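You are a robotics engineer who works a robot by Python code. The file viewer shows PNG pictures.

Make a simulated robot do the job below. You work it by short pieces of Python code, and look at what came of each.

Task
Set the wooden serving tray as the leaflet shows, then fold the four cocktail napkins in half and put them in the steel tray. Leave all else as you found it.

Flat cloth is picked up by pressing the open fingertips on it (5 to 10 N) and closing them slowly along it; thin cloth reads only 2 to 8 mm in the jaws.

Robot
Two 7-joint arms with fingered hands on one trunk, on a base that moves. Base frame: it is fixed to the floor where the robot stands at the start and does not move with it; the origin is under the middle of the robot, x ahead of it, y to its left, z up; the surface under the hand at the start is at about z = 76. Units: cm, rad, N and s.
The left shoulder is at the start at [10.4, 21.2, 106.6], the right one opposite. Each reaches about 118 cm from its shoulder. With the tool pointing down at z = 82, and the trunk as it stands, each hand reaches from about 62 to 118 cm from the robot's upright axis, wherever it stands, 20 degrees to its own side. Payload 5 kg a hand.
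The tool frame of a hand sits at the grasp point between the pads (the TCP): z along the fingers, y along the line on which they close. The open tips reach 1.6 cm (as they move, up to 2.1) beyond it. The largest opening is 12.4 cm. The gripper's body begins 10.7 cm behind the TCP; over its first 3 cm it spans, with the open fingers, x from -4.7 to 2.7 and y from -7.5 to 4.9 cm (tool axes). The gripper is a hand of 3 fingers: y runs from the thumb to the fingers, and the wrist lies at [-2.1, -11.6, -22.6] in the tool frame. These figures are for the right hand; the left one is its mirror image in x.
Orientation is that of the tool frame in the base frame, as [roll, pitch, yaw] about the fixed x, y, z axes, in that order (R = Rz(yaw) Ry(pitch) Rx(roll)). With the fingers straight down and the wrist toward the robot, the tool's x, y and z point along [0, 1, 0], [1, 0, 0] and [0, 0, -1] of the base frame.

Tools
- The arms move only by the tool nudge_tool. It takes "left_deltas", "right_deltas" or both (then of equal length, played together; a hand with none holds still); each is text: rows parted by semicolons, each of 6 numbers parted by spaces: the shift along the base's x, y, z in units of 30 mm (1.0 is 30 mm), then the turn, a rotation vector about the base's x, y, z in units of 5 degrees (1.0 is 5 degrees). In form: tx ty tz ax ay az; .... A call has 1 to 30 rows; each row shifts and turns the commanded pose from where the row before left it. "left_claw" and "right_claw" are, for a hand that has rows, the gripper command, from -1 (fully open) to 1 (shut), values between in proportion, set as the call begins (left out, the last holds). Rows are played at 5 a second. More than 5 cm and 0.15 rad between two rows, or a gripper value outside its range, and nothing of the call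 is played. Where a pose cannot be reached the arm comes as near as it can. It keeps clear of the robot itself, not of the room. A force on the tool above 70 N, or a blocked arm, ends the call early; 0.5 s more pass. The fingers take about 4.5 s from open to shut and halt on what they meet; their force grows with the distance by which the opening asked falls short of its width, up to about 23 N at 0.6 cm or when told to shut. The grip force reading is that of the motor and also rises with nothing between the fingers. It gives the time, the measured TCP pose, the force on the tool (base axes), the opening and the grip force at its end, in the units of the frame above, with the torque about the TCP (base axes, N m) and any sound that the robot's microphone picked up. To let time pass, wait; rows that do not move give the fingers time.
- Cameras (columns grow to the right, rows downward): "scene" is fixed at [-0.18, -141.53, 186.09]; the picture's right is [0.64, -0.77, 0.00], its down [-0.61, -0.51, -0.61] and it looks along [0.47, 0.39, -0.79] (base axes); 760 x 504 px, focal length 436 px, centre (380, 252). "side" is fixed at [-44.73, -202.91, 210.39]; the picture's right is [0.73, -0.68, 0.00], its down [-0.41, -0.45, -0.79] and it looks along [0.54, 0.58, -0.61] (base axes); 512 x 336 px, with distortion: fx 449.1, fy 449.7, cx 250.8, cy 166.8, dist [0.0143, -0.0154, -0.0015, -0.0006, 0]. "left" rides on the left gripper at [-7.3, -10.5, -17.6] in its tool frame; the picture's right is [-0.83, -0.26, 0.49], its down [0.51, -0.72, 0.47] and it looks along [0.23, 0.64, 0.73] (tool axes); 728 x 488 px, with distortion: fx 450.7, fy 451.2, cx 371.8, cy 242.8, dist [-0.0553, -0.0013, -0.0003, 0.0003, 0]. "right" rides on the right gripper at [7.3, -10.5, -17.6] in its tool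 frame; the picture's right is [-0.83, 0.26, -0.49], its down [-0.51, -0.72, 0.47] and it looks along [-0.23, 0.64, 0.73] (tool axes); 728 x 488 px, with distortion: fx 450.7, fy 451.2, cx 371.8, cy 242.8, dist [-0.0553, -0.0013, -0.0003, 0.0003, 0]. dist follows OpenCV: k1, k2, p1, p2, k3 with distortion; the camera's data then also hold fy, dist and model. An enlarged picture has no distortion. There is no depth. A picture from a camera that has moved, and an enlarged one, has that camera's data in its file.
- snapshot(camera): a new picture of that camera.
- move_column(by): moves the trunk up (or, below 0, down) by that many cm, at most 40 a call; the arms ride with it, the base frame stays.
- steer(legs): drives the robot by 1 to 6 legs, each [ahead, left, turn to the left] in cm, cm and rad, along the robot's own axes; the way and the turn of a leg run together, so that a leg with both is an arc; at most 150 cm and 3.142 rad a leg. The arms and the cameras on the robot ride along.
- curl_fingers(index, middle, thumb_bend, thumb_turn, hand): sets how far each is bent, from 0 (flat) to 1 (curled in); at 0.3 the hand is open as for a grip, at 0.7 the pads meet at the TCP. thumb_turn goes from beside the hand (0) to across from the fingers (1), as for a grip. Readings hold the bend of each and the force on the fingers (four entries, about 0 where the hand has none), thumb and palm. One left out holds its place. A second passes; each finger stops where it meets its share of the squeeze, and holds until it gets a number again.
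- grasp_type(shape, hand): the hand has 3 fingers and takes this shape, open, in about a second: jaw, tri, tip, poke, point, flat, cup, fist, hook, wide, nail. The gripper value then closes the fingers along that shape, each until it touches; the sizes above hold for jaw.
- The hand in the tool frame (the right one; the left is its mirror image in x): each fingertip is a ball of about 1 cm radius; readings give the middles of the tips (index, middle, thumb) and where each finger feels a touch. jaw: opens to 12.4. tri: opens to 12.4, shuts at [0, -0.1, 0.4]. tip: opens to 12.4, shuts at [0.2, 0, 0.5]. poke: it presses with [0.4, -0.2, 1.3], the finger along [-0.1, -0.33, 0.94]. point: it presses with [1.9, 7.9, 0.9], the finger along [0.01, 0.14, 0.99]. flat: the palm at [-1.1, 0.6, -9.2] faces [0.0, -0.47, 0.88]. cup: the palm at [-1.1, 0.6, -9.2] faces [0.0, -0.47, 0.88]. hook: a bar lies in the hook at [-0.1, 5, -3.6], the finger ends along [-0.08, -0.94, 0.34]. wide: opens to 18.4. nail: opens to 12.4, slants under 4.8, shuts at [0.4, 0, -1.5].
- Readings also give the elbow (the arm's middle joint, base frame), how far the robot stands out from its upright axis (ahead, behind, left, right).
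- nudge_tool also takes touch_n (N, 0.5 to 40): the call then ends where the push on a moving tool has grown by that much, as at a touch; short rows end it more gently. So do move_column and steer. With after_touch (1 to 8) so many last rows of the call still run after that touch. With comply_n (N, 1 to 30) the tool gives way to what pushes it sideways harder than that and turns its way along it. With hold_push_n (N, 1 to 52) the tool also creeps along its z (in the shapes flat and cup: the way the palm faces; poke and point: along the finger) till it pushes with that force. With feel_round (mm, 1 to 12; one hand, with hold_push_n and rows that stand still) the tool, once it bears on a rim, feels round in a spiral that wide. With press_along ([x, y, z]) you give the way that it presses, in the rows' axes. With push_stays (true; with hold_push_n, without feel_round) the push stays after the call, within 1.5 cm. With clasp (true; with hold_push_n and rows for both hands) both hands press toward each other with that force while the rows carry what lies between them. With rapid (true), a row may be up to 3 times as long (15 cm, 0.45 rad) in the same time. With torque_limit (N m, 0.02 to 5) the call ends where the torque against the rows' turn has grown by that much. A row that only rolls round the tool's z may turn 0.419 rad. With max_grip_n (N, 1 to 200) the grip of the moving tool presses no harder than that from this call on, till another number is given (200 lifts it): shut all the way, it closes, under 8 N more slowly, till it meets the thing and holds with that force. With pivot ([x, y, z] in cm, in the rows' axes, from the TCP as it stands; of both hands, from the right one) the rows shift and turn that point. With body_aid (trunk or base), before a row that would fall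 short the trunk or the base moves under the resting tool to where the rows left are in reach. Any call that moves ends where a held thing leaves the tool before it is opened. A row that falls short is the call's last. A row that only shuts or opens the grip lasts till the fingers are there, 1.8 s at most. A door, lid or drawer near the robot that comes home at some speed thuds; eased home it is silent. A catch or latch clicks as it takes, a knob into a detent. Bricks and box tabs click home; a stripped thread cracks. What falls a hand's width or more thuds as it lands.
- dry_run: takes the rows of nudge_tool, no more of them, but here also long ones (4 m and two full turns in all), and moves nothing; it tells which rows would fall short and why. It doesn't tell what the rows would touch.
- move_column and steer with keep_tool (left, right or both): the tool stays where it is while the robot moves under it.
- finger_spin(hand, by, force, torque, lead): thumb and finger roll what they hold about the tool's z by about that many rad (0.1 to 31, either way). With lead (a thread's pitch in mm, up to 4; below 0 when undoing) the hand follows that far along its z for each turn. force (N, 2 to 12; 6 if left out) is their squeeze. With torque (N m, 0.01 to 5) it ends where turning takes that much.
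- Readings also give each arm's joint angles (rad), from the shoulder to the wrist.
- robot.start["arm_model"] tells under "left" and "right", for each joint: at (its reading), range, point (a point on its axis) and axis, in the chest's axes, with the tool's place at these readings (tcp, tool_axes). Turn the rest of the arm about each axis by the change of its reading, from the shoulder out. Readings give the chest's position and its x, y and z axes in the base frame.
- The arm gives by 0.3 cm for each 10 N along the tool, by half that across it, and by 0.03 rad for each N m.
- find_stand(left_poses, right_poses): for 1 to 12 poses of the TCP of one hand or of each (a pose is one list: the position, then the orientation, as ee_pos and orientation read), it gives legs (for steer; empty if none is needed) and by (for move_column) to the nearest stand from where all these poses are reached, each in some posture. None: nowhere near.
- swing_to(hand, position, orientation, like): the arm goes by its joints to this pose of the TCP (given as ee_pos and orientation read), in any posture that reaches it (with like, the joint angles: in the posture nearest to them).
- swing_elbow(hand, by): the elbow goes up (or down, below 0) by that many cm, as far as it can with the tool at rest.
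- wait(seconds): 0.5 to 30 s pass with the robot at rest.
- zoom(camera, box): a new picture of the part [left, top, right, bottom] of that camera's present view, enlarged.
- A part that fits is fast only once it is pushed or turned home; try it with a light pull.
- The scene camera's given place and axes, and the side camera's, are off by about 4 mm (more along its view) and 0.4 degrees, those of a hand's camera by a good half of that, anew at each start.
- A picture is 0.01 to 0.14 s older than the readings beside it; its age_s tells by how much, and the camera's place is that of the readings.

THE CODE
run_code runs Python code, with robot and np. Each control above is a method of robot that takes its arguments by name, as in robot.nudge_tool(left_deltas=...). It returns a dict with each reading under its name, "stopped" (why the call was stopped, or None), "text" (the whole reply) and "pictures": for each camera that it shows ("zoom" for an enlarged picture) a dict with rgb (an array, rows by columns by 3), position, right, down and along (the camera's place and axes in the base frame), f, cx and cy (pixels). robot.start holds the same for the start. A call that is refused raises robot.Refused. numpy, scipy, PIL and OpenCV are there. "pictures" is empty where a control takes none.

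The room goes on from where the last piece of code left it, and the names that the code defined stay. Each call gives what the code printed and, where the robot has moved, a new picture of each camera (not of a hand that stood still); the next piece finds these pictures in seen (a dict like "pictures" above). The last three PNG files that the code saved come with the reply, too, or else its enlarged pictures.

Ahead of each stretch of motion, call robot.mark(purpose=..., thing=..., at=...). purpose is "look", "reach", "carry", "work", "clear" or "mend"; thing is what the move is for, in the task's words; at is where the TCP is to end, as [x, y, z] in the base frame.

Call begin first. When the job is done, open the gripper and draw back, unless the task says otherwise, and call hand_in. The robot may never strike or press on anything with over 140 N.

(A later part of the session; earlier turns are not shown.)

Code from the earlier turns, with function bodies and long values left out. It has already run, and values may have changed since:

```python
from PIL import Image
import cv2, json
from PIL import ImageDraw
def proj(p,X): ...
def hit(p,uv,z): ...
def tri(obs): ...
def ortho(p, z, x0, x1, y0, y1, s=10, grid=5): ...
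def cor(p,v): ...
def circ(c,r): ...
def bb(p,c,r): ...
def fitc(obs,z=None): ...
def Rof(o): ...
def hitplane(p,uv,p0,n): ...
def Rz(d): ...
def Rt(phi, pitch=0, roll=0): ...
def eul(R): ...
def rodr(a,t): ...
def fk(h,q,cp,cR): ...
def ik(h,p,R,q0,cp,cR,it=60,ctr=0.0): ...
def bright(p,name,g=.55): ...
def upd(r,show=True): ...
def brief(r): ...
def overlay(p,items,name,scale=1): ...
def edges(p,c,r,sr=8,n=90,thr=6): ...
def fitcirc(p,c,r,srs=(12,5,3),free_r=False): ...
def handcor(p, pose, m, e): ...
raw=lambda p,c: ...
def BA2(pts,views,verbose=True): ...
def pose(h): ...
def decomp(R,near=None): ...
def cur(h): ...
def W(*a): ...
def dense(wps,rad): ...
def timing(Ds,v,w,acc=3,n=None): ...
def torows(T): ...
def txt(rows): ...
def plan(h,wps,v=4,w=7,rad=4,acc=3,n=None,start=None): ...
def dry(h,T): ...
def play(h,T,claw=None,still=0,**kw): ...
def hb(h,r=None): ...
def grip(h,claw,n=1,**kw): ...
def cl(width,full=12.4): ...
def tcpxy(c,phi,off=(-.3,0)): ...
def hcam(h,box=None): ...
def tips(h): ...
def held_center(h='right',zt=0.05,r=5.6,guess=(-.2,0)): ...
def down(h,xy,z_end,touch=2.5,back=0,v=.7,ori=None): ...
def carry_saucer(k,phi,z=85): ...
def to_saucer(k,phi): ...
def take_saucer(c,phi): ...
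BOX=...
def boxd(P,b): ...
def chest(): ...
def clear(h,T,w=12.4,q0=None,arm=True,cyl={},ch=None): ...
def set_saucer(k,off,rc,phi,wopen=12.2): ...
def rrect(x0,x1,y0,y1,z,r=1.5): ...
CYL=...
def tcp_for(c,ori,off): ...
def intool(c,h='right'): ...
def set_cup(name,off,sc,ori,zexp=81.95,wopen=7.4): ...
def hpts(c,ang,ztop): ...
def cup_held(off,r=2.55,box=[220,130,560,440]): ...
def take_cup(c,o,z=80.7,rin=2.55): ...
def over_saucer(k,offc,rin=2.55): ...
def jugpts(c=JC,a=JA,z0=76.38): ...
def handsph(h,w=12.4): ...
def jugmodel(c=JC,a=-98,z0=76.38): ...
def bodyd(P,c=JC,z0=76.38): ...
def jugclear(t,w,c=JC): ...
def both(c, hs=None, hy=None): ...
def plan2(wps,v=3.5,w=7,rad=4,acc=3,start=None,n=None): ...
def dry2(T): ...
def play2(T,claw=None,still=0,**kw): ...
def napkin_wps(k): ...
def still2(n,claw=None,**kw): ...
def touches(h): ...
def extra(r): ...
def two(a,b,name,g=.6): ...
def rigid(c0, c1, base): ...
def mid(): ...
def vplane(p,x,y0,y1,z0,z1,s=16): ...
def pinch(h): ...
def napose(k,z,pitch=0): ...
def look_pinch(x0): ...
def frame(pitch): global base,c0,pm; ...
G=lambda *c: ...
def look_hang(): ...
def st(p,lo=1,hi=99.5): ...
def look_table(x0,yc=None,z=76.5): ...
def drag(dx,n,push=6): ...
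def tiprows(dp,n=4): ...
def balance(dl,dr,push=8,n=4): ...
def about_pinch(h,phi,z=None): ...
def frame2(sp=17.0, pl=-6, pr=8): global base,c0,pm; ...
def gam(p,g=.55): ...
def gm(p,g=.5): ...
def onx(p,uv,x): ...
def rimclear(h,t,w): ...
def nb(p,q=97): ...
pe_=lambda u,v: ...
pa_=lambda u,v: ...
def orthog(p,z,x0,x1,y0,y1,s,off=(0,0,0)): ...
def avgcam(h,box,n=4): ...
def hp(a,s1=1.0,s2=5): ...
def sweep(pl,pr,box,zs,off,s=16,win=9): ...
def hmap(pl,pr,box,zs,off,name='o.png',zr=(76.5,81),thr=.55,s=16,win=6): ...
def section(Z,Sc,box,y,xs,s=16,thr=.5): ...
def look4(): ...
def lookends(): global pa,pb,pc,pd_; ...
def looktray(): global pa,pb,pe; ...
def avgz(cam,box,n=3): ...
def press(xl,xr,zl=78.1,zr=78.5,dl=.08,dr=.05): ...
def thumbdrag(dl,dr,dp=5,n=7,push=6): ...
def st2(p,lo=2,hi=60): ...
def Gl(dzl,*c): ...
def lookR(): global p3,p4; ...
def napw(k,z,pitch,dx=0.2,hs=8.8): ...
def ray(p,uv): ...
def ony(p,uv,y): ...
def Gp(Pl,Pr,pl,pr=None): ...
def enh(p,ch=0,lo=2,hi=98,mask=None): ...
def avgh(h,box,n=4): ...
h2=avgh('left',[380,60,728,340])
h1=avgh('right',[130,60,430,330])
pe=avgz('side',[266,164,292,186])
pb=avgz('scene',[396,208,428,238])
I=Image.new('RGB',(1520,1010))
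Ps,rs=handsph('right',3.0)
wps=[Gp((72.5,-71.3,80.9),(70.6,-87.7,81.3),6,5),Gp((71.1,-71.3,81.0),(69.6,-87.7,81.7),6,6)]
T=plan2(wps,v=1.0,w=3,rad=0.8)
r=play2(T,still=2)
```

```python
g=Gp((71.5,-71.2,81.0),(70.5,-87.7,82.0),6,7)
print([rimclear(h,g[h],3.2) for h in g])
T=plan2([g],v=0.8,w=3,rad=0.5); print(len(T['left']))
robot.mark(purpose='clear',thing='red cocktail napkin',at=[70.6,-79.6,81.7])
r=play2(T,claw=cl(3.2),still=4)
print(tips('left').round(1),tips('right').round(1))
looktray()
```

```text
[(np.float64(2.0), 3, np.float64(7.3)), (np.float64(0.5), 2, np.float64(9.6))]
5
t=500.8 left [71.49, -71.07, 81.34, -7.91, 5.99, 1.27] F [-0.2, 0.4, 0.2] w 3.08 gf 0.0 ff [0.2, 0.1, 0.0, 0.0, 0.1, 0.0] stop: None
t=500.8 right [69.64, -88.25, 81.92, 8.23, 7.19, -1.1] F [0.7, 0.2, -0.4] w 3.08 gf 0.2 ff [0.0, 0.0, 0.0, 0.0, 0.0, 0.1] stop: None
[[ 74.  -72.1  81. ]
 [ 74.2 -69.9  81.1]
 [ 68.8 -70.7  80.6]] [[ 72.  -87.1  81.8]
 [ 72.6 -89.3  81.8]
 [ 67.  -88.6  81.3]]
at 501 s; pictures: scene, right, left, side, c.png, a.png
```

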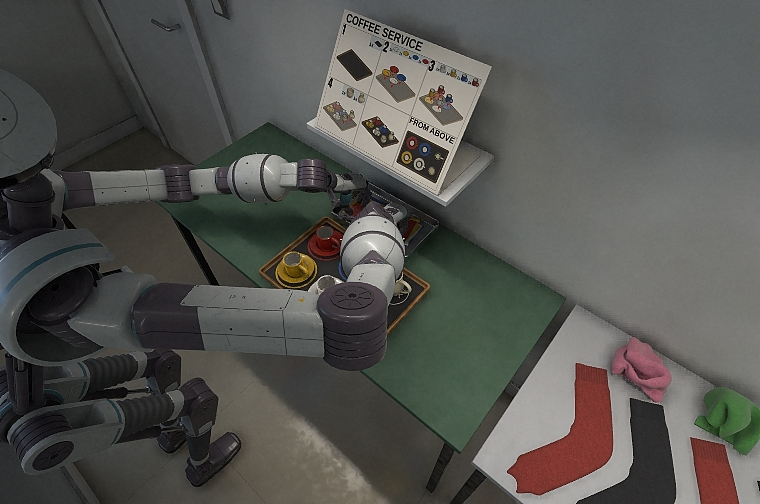

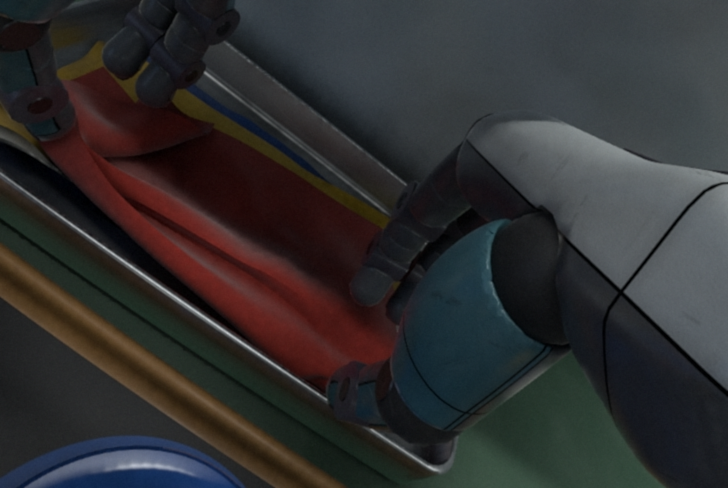

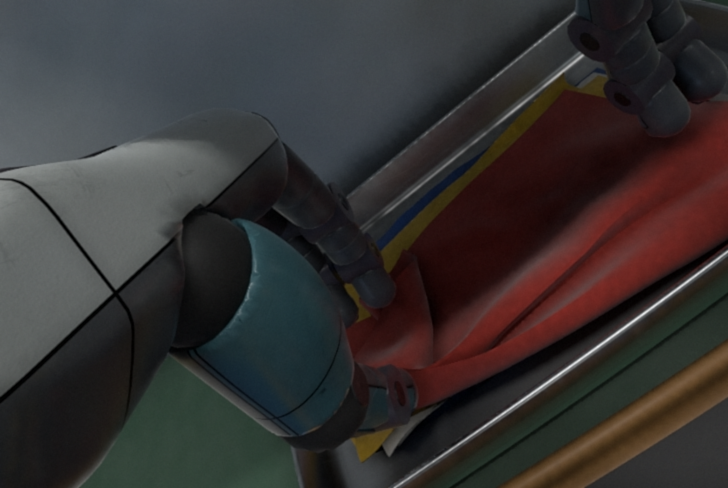

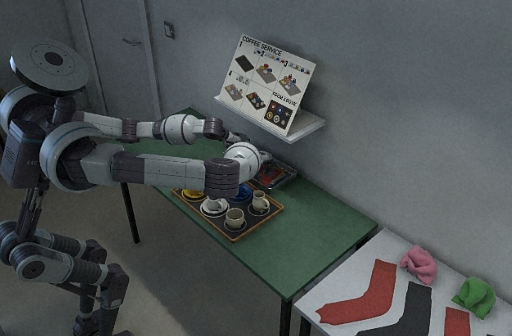

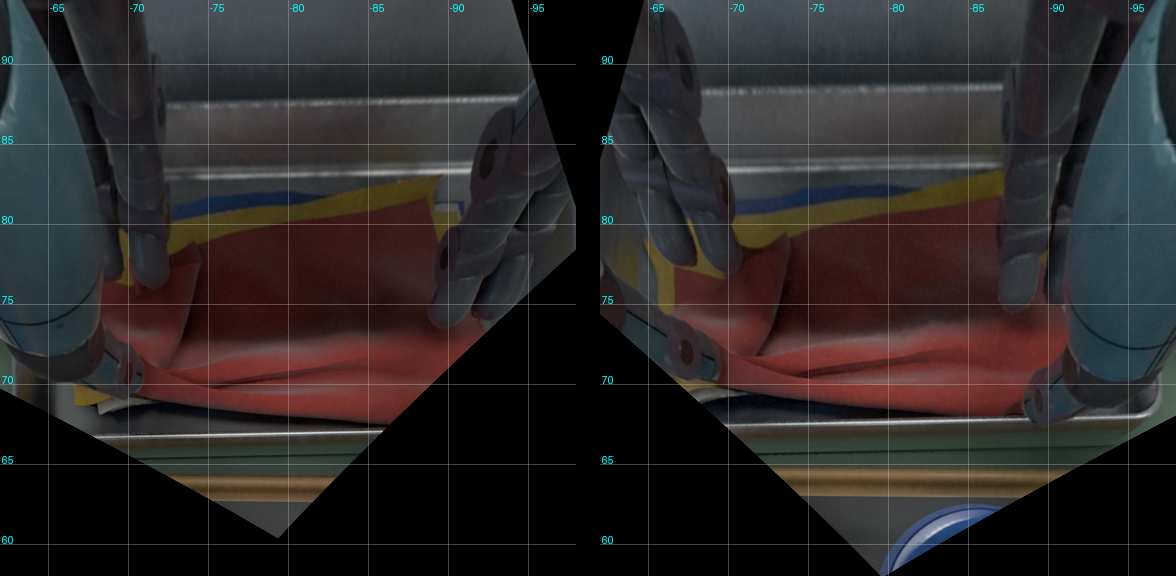

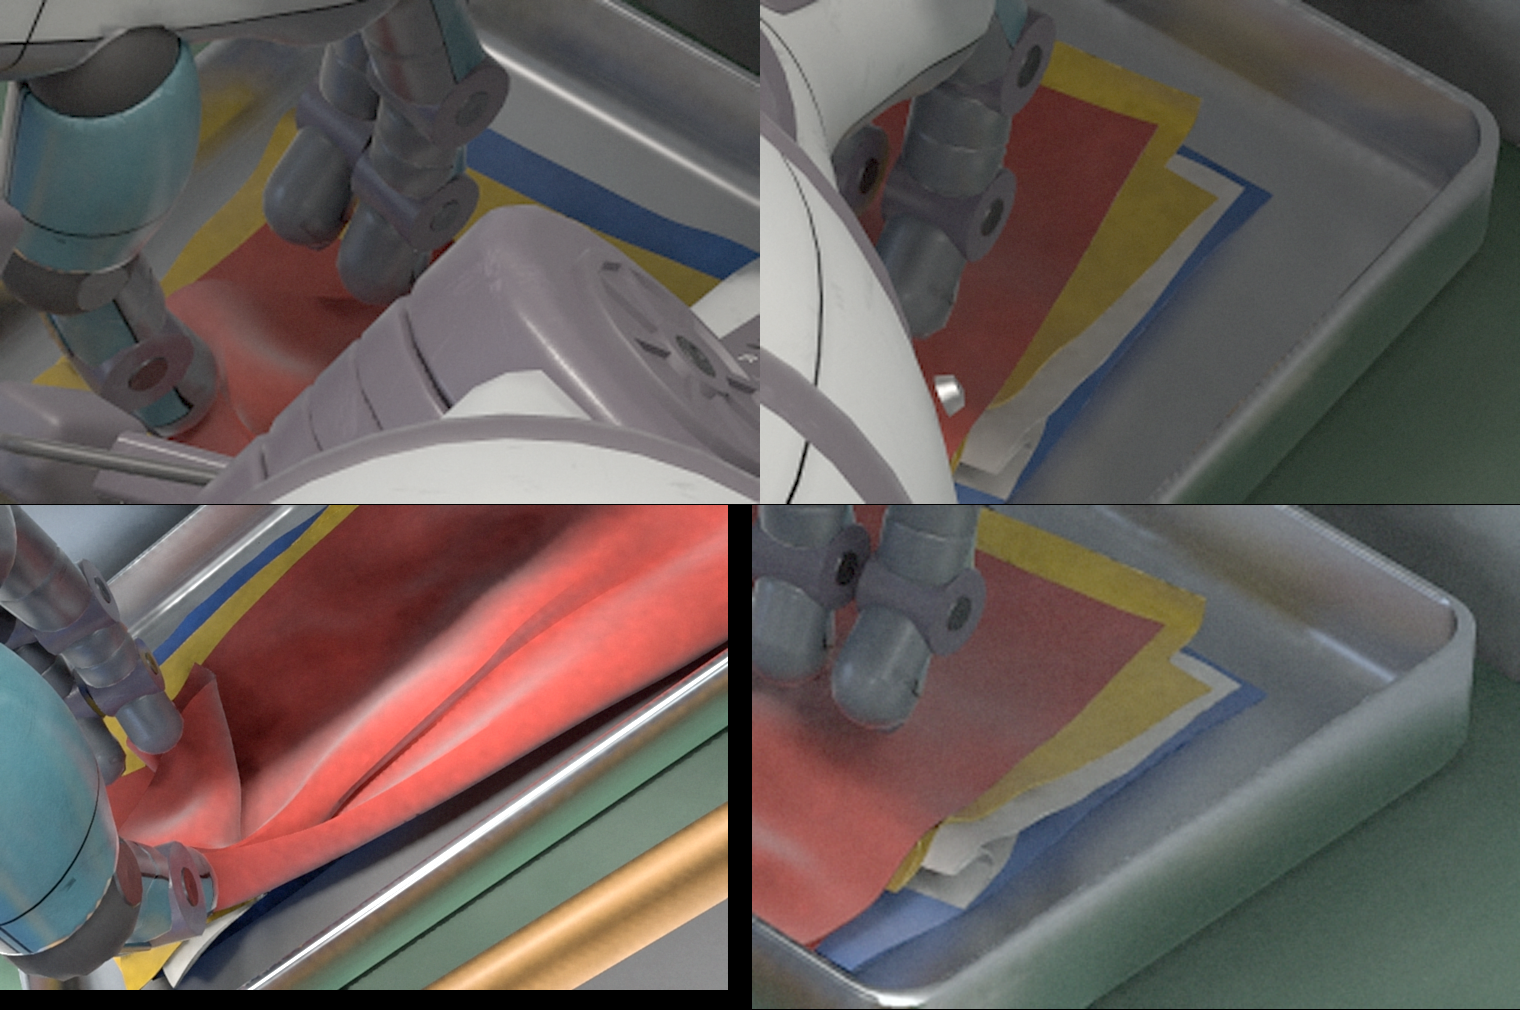

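```python
wps=[both((70.4,-79.6,83.4,0,12),8.8,7),both((70.2,-79.3,85.8,0,22),9.4,7)]
wps[0]['left'][0]+=0.7
T=plan2(wps,v=1.5,w=4,rad=1)
for h in T: print(h,clear(h,T[h],3.2,cyl=CYL),min(rimclear(h,t,3.2) for t in T[h]))
robot.mark(purpose='clear',thing='red cocktail napkin',at=[70.2,-79.3,85.8])
r=play2(T,still=2)
looktray()
```

```text
left {'shelf': (3.8, 0, 16), 'leaflet': (5.8, 0, 16), 'br1': (5.7, 0, 16), 'jmargin': 0.54, 'ikerr': 0.0} (np.float64(1.9), 3, np.float64(7.3))
right {'shelf': (5.4, 0, 16), 'bcup': (5.2, 0, 4), 'jmargin': 0.58, 'ikerr': 0.0} (np.float64(0.6), 2, np.float64(9.5))
t=502.8 left [70.22, -69.89, 85.87, -7.6, 22.01, 2.72] F [0.0, 0.2, -0.2] w 3.08 gf 0.2 ff [0.0, 0.1, 0.0, 0.0, 0.0, 0.1] stop: None
t=502.8 right [70.24, -88.67, 85.8, 7.52, 22.12, -2.91] F [1.6, 1.0, -0.3] w 3.08 gf 0.1 ff [0.0, 0.0, 0.0, 0.0, 0.0, 0.0] stop: None
at 503 s; pictures: scene, right, left, side, c.png, a.png
```

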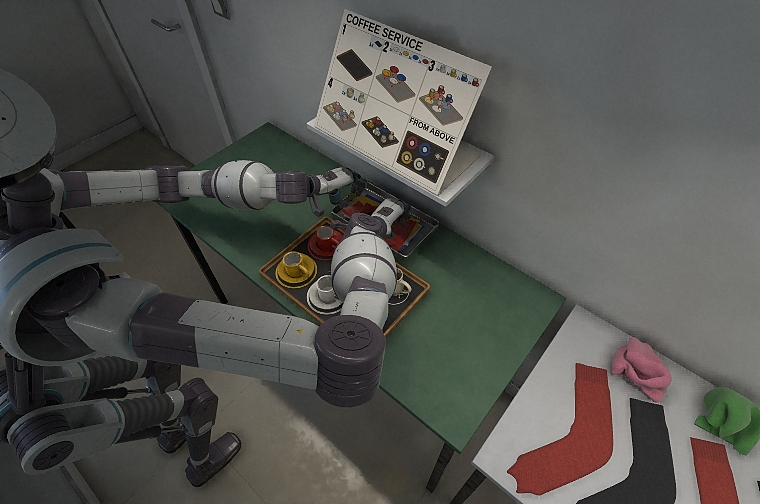

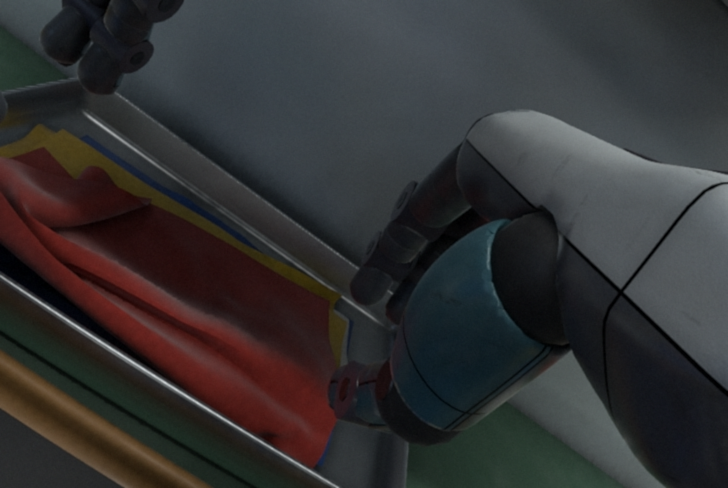

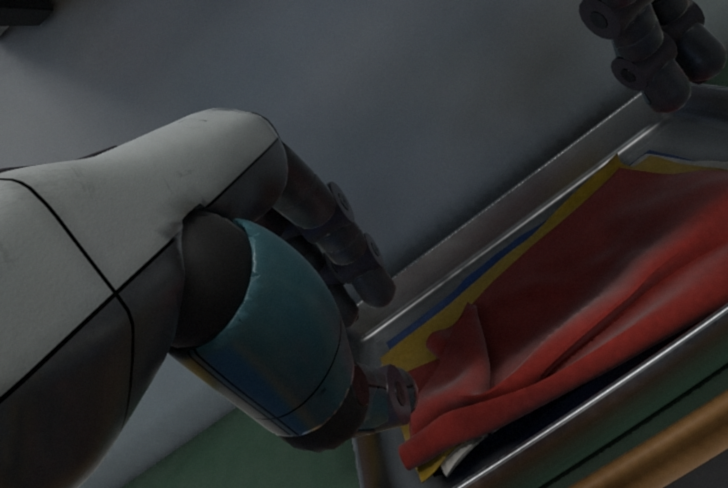

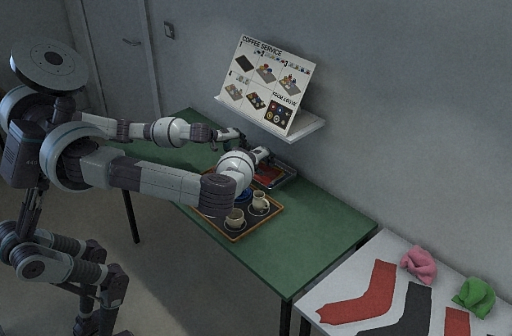

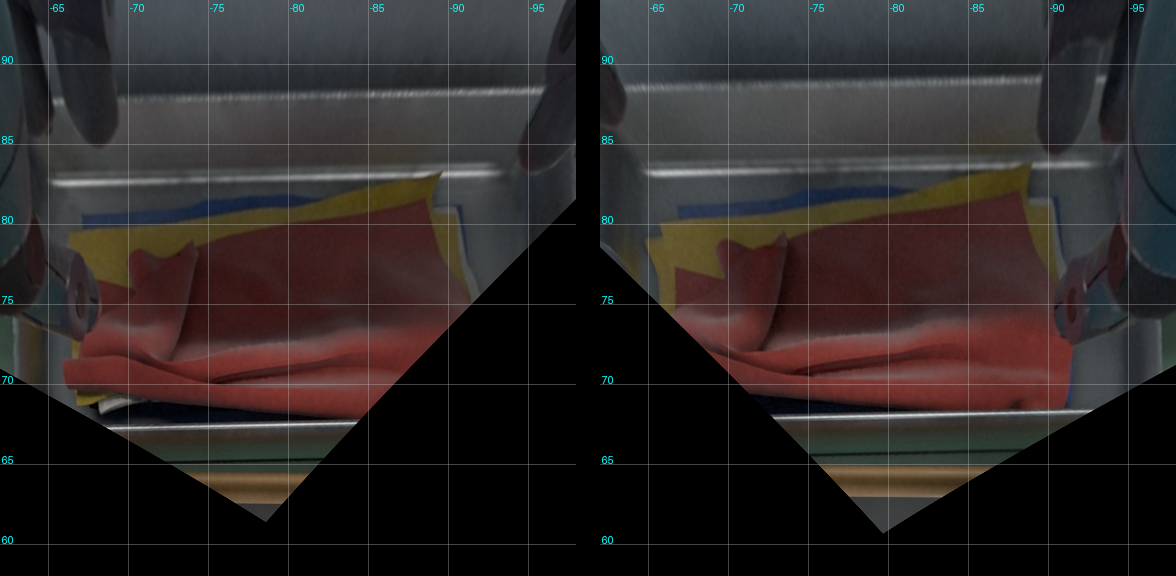

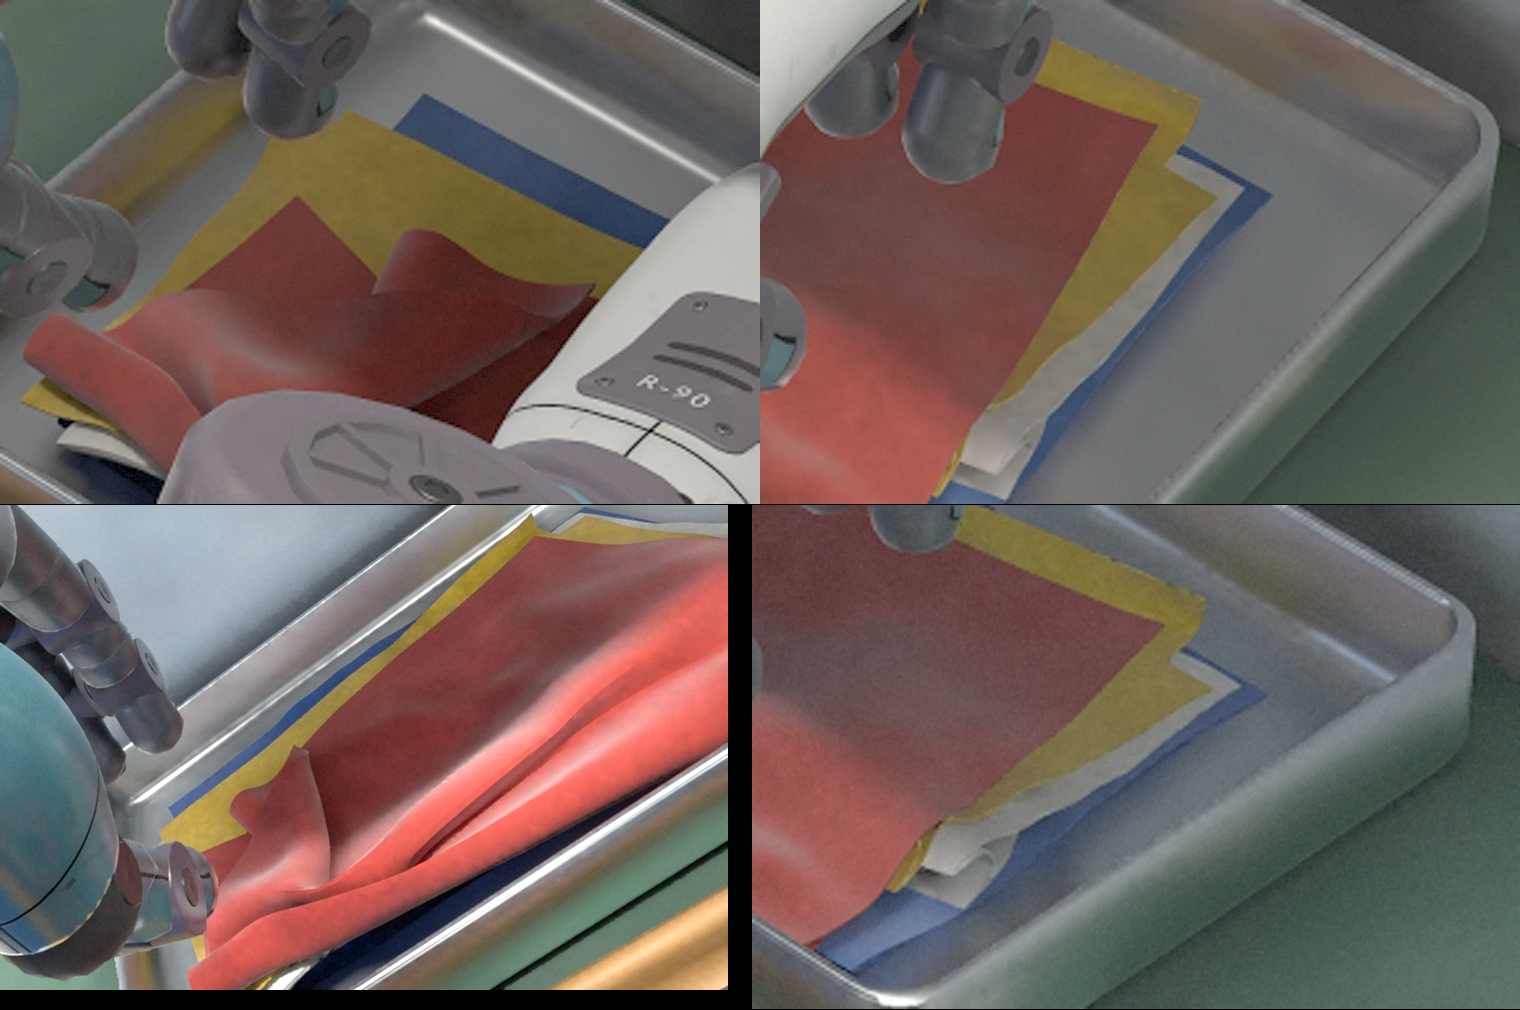

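```python
hR=avgh('right',[0,100,380,488]); hL=avgh('left',[380,130,728,488]); sS=avgz('scene',[335,190,425,250]); sD=avgz('side',[236,152,300,194])
I=Image.new('RGB',(1500,1000))
for i,p in enumerate([hL,hR,sS,sD]):
    q=dict(p); x=np.asarray(p['rgb']).astype(float); q['rgb']=(255*np.clip(x/np.percentile(x.max(-1),97),0,1)**.8)
    I.paste(ortho(q,78.4,64,85,-94,-63,s=23,grid=5),((i%2)*750,(i//2)*500))
I.save('a.png')
pe=avgz('side',[262,172,286,190]); pb=avgz('scene',[392,222,422,246]); h3=avgh('right',[230,280,400,488]); h4=avgh('left',[380,280,540,488])
I=Image.new('RGB',(1520,1010)); I.paste(gm(pe,.6).resize((760,500),Image.BICUBIC),(0,0)); I.paste(gm(pb,.6),(760,0)); I.paste(nb(h4),(0,505)); I.paste(nb(h3),(760,505)); I.save('b.png')
```

```text
at 503 s; pictures: a.png, b.png
```

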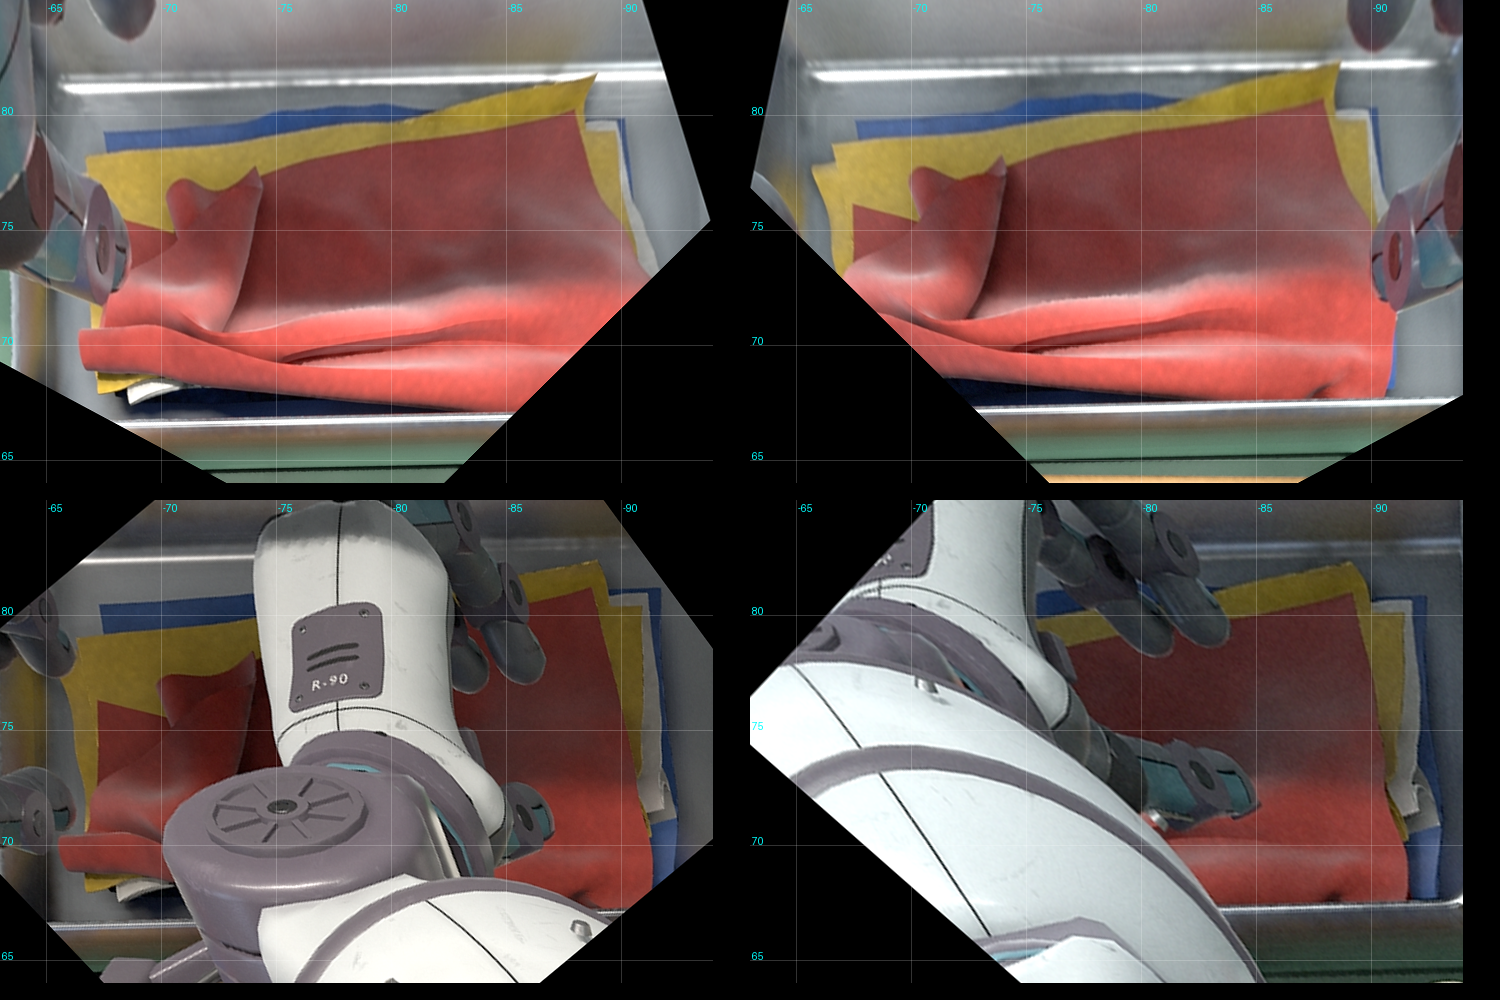

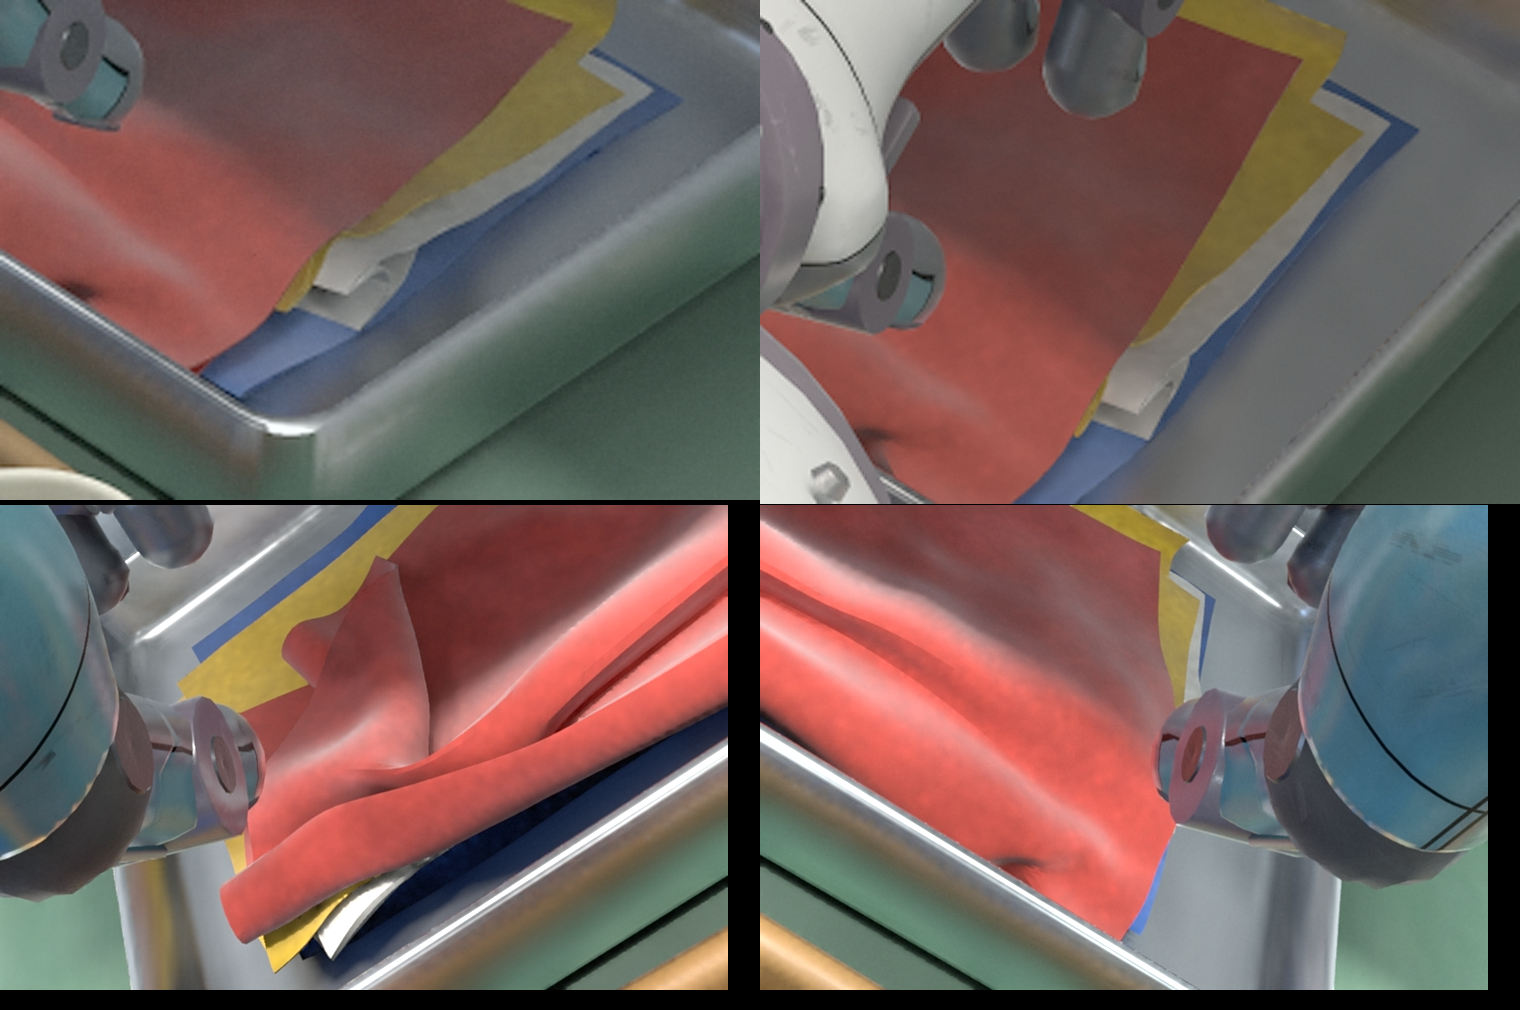

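```python
def sweep(ps,x0,x1,y0,y1,zs,s=16,hp=5,win=9):
    xs=x1-(np.arange(int((x1-x0)*s))+.5)/s; ys=y1-(np.arange(int((y1-y0)*s))+.5)/s
    Y,X=np.meshgrid(ys,xs); gs=[np.log(np.asarray(p['rgb']).astype(np.float32).sum(-1)+10) for p in ps]
    sc=[]
    for z in zs:
        W_=[]
        for p,g in zip(ps,gs):
            uv=proj(p,np.stack([X,Y,np.full_like(X,z)],-1)).astype(np.float32)
            w=cv2.remap(g,uv[...,0]-.5,uv[...,1]-.5,cv2.INTER_LINEAR)
            w=cv2.GaussianBlur(w,(0,0),1.0)-cv2.GaussianBlur(w,(0,0),hp)
            w=w/np.sqrt(cv2.GaussianBlur(w*w,(0,0),win/2)+1e-6); W_.append(w)
        t=0;n=0
        for i in range(len(ps)):
            for j in range(i): t=t+cv2.GaussianBlur(W_[i]*W_[j],(0,0),win); n+=1
        sc.append(t/n)
    sc=np.array(sc); return xs,ys,np.array(zs)[sc.argmax(0)],sc.max(0)
hL=avgh('left',[380,140,728,488],8); hR=avgh('right',[0,130,350,488],8)
print(hL['position'],hR['position'])
xs,ys,Zm,Sc=sweep([hL,hR],64,85,-94,-63,np.arange(75,83,.1))
def hm(Zm,Sc,xs,ys,lo=76,hi=82,th=.3,k=2):
    im=cv2.applyColorMap((255*np.clip((Zm-lo)/(hi-lo),0,1)).astype(np.uint8),cv2.COLORMAP_TURBO)[...,::-1].copy(); im[Sc<th]=0
    I=Image.fromarray(im).resize((im.shape[1]*k,im.shape[0]*k),Image.NEAREST); D=ImageDraw.Draw(I); s=k/abs(xs[1]-xs[0])
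    for x in range(66,85,2):
        for y in range(-92,-63,2):
            i=np.abs(xs-x).argmin(); j=np.abs(ys-y).argmin()
            if Sc[i,j]>th: D.text((j*k-10,i*k-5),'%.1f'%Zm[i,j],fill=(0,0,0))
        D.text((0,np.abs(xs-x).argmin()*k-5),str(x),fill=(255,255,255))
    for y in range(-92,-63,2): D.text((np.abs(ys-y).argmin()*k-8,0),str(y),fill=(255,255,255))
    return I
hm(Zm,Sc,xs,ys).save('a.png')
```

```text
[ 53.21643858 -75.86715371  98.02555473] [ 52.97749505 -82.6562458   97.64619635]
at 503 s; pictures: a.png
```

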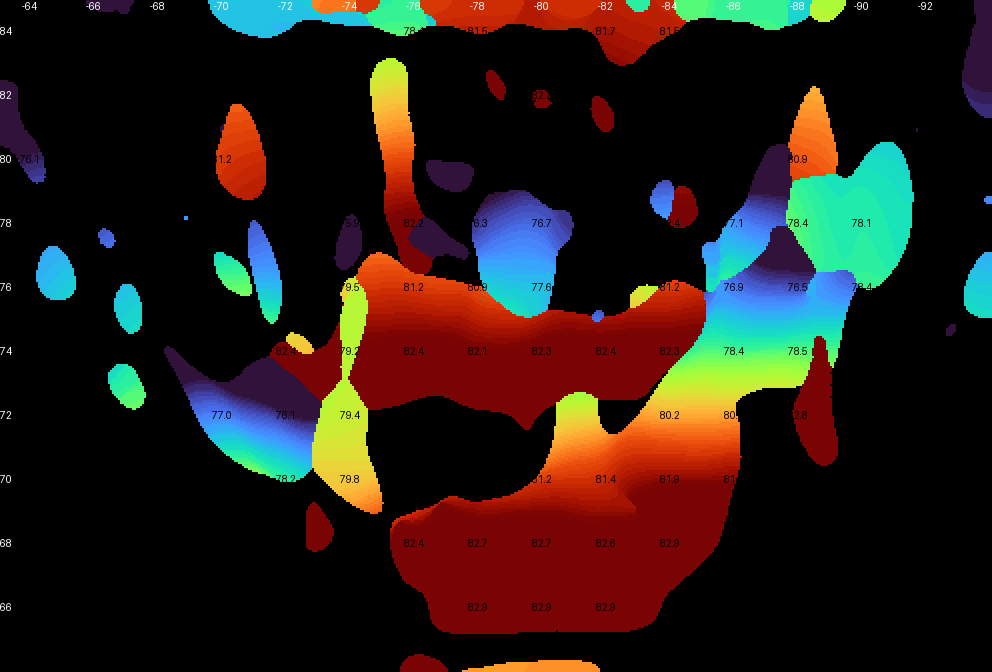

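```python
def pix(p,x,y,z=78.4): return tuple(proj(p,np.array([x,y,z])))
def o2(u,v,i): return (85-(v-(i//2)*500)/23, -63-(u-(i%2)*750)/23)
F={'redR':[(575,110),(1323,99),(591,588),(1352,593)],
   'blueL':[(105,133),(856,123),(99,604),None],
   'redBL':[None,(853,204),(98,701),None],
   'tip':[(256,166),(1002,156),(253,652),None],
   'yelR':[(597,72),(1339,62),(598,562),(1353,563)],
   'blueR':[(625,119),(1377,107),(661,588),(1427,596)]}
cams=[hL,hR,sS,sD]
for k,v in F.items():
    obs=[(cams[i],pix(cams[i],*o2(*uv,i))) for i,uv in enumerate(v) if uv]
    X,e=tri(obs); print(k,X.round(2),[(hit(p,uv,X[2])-X).round(2)[:2].tolist() for p,uv in obs])
```

```text
redR [ 81.73 -88.37  77.55] [[-0.35, -0.16], [0.18, 0.22], [0.09, 0.09], [0.05, -0.08]]
blueL [ 81.09 -66.81  77.3 ] [[-0.41, -0.28], [0.09, 0.07], [0.22, 0.28]]
redBL [ 76.39 -67.22  78.21] [[-0.03, -0.1], [0.01, 0.1]]
tip [ 78.37 -73.97  78.2 ] [[-0.33, -0.14], [0.11, 0.11], [0.18, 0.11]]
yelR [ 82.46 -88.93  78.17] [[-0.26, -0.18], [0.19, 0.25], [0.03, 0.04], [0.03, -0.09]]
blueR [ 82.24 -91.1   76.9 ] [[-0.37, -0.17], [0.24, 0.25], [0.08, 0.06], [0.03, -0.08]]
at 503 s; pictures: none, as the robot has not moved
```

```python
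hL2=cor(hL,np.r_[.46,.32,0,0,0,0]); hR2=cor(hR,np.r_[-.04,-.03,0,0,0,0])
best=[]
for dx in(-.12,-.06,0,.06,.12):
    a=cor(hL2,np.r_[dx,0,0,0,0,0]); _,_,Z_,S_=sweep([a,hR2],68,80,-88,-70,np.arange(76.5,82,.15),s=12,hp=4,win=7); best.append(S_.mean()); print(dx,S_.mean().round(3))
dx=[-.12,-.06,0,.06,.12][int(np.argmax(best))]; hL2=cor(hL2,np.r_[dx,0,0,0,0,0])
xs,ys,Zm,Sc=sweep([hL2,hR2],64,85,-94,-63,np.arange(76,82.5,.1),win=10)
hm(Zm,Sc,xs,ys,th=.25).save('a.png')
```

```text
-0.12 0.707
-0.06 0.715
0 0.708
0.06 0.687
0.12 0.643
at 503 s; pictures: a.png
```

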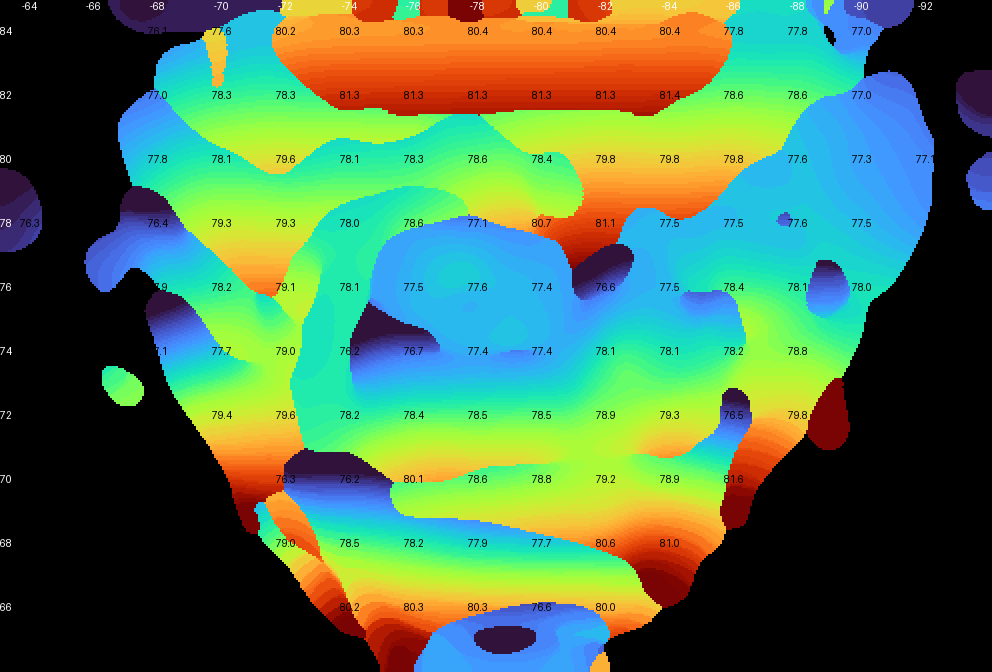

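```python
from scipy import ndimage as ndi
def sweep2(ps,x0,x1,y0,y1,zs,s=16,win=8,s1=1.2,s2=3.0):
    xs=x1-(np.arange(int((x1-x0)*s))+.5)/s; ys=y1-(np.arange(int((y1-y0)*s))+.5)/s
    Y,X=np.meshgrid(ys,xs); gs=[np.log(np.asarray(p['rgb']).astype(np.float32)[...,0]+5) for p in ps]
    sc=[]
    for z in zs:
        W_=[]
        for p,g in zip(ps,gs):
            uv=proj(p,np.stack([X,Y,np.full_like(X,z)],-1)).astype(np.float32)
            w=cv2.remap(g,uv[...,0]-.5,uv[...,1]-.5,cv2.INTER_LINEAR)
            w=ndi.gaussian_filter(w,s1); w=w-ndi.gaussian_filter1d(w,s2,axis=1)
            w=w/np.sqrt(cv2.GaussianBlur(w*w,(0,0),2.5)+1e-7); W_.append(w)
        t=0;n=0
        for i in range(len(ps)):
            for j in range(i): t=t+ndi.gaussian_filter(W_[i]*W_[j],(win*.6,win*1.6)); n+=1
        sc.append(t/n)
    sc=np.array(sc); return xs,ys,np.array(zs)[sc.argmax(0)],sc.max(0)
xs,ys,Zm,Sc=sweep2([hL2,hR2],64,85,-94,-63,np.arange(76.3,82,.1))
hm(Zm,Sc,xs,ys,th=.3).save('a.png')
# left crest from scene and left camera
pa=avgz('scene',[338,196,378,222]); h4=cor(avgh('left',[380,280,540,488]),np.r_[.40,.32,0,0,0,0])
I=Image.new('RGB',(1500,505)); I.paste(gm(pa,.6),(0,0)); I.paste(nb(h4),(765,0)); I.save('b.png')
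```

```text
at 503 s; pictures: a.png, b.png
```

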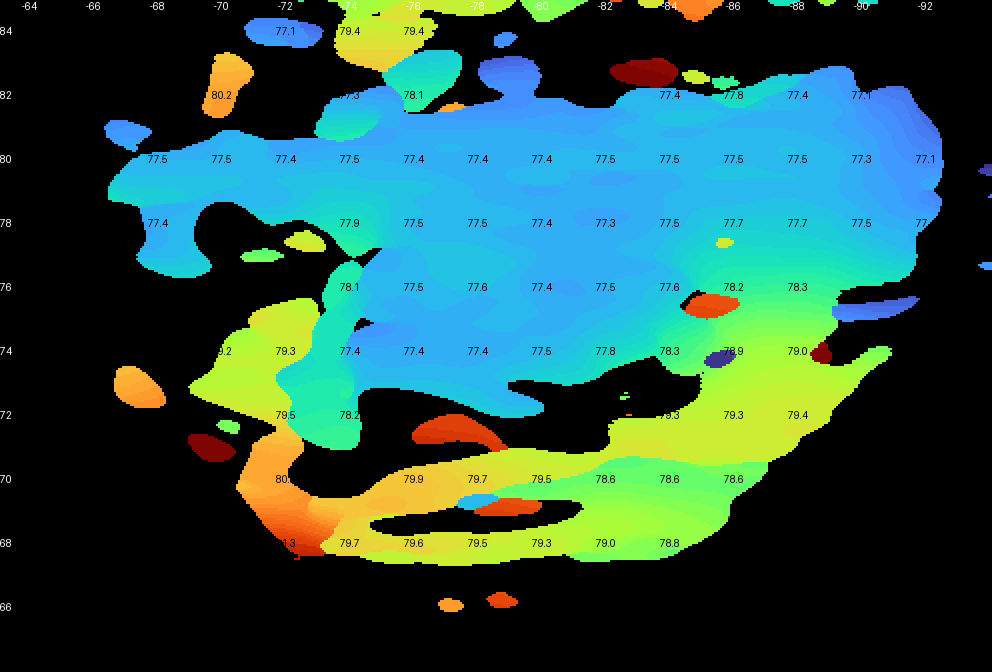

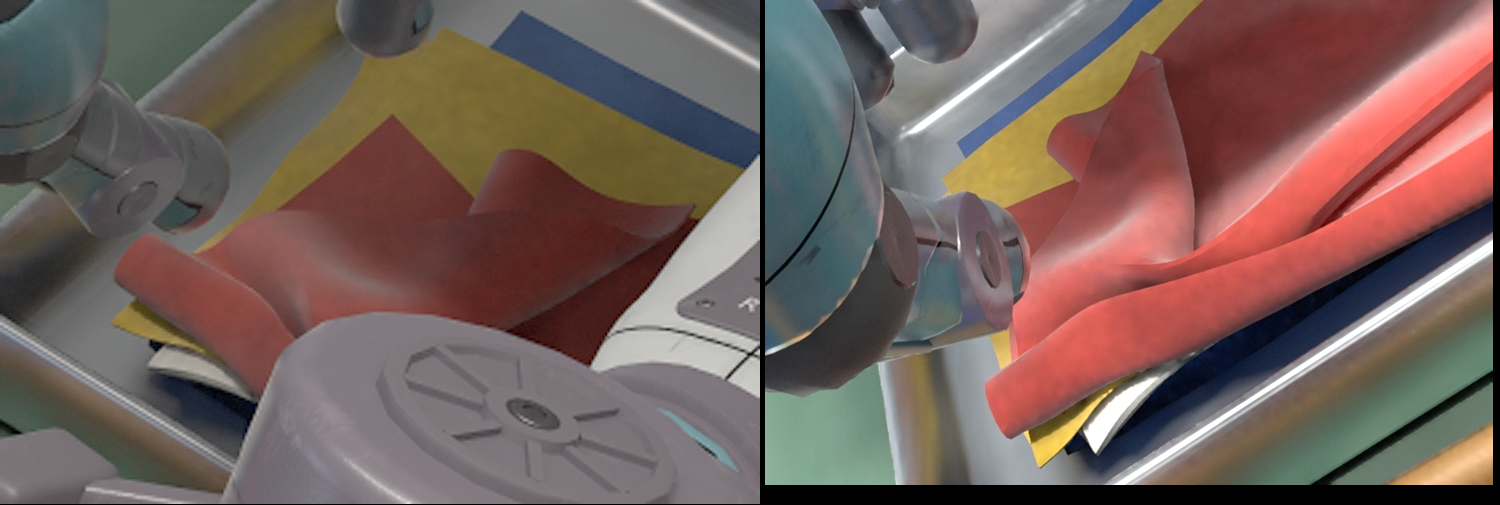

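```python
for a,b in [((150,237),(990-765,385)),((116,278),(1008-765,436)),((113,324),(1039-765,467)),((148,367),(1096-765,453)),((692,205),(1143-765,52)),((505,152),(1055-765,122)),((393,116),None)]:
    if b: 
        X,e=tri([(pa,a),(h4,b)]); print(X.round(2),e)
# rim line from both
for uv in [(1130-765,478),(1300-765,362),(1480-765,243)]: print('rim',hit(h4,uv,79.8).round(2))
for uv in [(5,328),(120,400),(215,460)]: print('rim s',hit(pa,uv,79.8).round(2))
print(BOX); print(CYL)
```

```text
[ 68.6  -67.5   81.01] [array([-0.1, -0.7]), array([0.2, 0.3])]
[ 67.58 -67.45  80.61] [array([ 0.1, -2. ]), array([1.4, 1.2])]
[ 67.35 -67.49  79.51] [array([ 0.8, -4.7]), array([3.4, 3.5])]
[ 67.12 -68.69  79.23] [array([ 1.4, -5.1]), array([3.6, 4.3])]
[ 78.6  -73.74  78.02] [array([0.2, 1.6]), array([-1.3, -0.5])]
[ 75.95 -70.82  79.86] [array([0.1, 0.3]), array([-0.5, -0.1])]
rim [ 66.   -69.35  79.8 ]
rim [ 66.19 -73.33  79.8 ]
rim [ 66.32 -77.32  79.8 ]
rim s [ 65.55 -66.11  79.8 ]
rim s [ 65.6  -69.33  79.8 ]
rim s [ 65.64 -71.95  79.8 ]
{'shelf': ([65.3, -106.9, 109.6], [88, -58.4, 112.2]), 'leaflet': ([65.5, -104.8, 112], [88, -60, 146]), 'wall': ([87.2, -300, 0], [100, 100, 250]), 'br1': ([69, -65, 107.5], [88, -61, 110]), 'br2': ([69, -104, 107.5], [88, -100, 110])}
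{'jug': (56, -99.1, 3.1, 84.9), 'ycup': (42.6, -71.5, 2.9, 82.9), 'sugar': (42.4, -99, 4.1, 82.2), 'rcup': (56, -71.7, 2.9, 82.9), 'bcup': (56.1, -85.4, 2.9, 82.9), 'wcup': (42.5, -85.4, 2.9, 82.8), 'wh': (42.5, -90.5, 1.3, 82.3), 'yh': (42.6, -76.5, 1.3, 82.3), 'bh': (56.1, -90.4, 1.3, 82.3), 'rh': (56, -76.7, 1.3, 82.3), 'jh': (56, -103.5, 1.5, 84.3)}
at 503 s; pictures: none, as the robot has not moved
```

```python
tg=np.array([70.9,-69.4,82.5,-4,2,0])
T=plan('left',[tg],v=1.2,w=4)
print(len(T),clear('left',T,5.0,cyl=CYL),min(rimclear('left',t,5.0) for t in T), rimclear('left',np.array([70.9,-69.4,80.6,-4,0,0]),5.0))
print(dry('left',T))
robot.mark(purpose='mend',thing='red cocktail napkin (uneven fold: take it up again)',at=[70.9,-69.4,80.6])
r=play('left',T,claw=cl(5.0),still=1)
print(tips('left').round(2))
h4=avgh('left',[250,200,560,488]); h1=avgh('right',[0,60,240,300]); pa=avgz('scene',[338,192,378,220])
I=Image.new('RGB',(1500,1000)); I.paste(gm(pa,.6),(0,0)); I.paste(nb(h4),(765,0)); I.paste(nb(h1),(0,505)); I.save('b.png')
```

```text
9 {'shelf': (2.1, 8, 16), 'leaflet': (3.9, 8, 16), 'br1': (4.5, 8, 16), 'jmargin': 0.56, 'ikerr': 0.0} (np.float64(1.6), 2, np.float64(7.9)) (np.float64(0.6), 2, np.float64(6.6))
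every row is in reach
left fingertips at the last pose, as now bent (base frame): [[73.4, -70.4, 82.1], [73.5, -68.1, 82.1], [68.2, -69.2, 82.0]]
t=504.9 left [70.86, -69.44, 82.52, -3.88, 1.81, -0.17] F [-0.2, 0.4, 0.2] w 4.96 gf 0.0 ff [0.1, 0.0, 0.1, 0.1, 0.0, 0.1] stop: None
[[ 74.26 -70.52  82.1 ]
 [ 74.45 -68.26  82.11]
 [ 67.29 -69.2   81.99]]
at 505 s; pictures: scene, left, side, b.png
```

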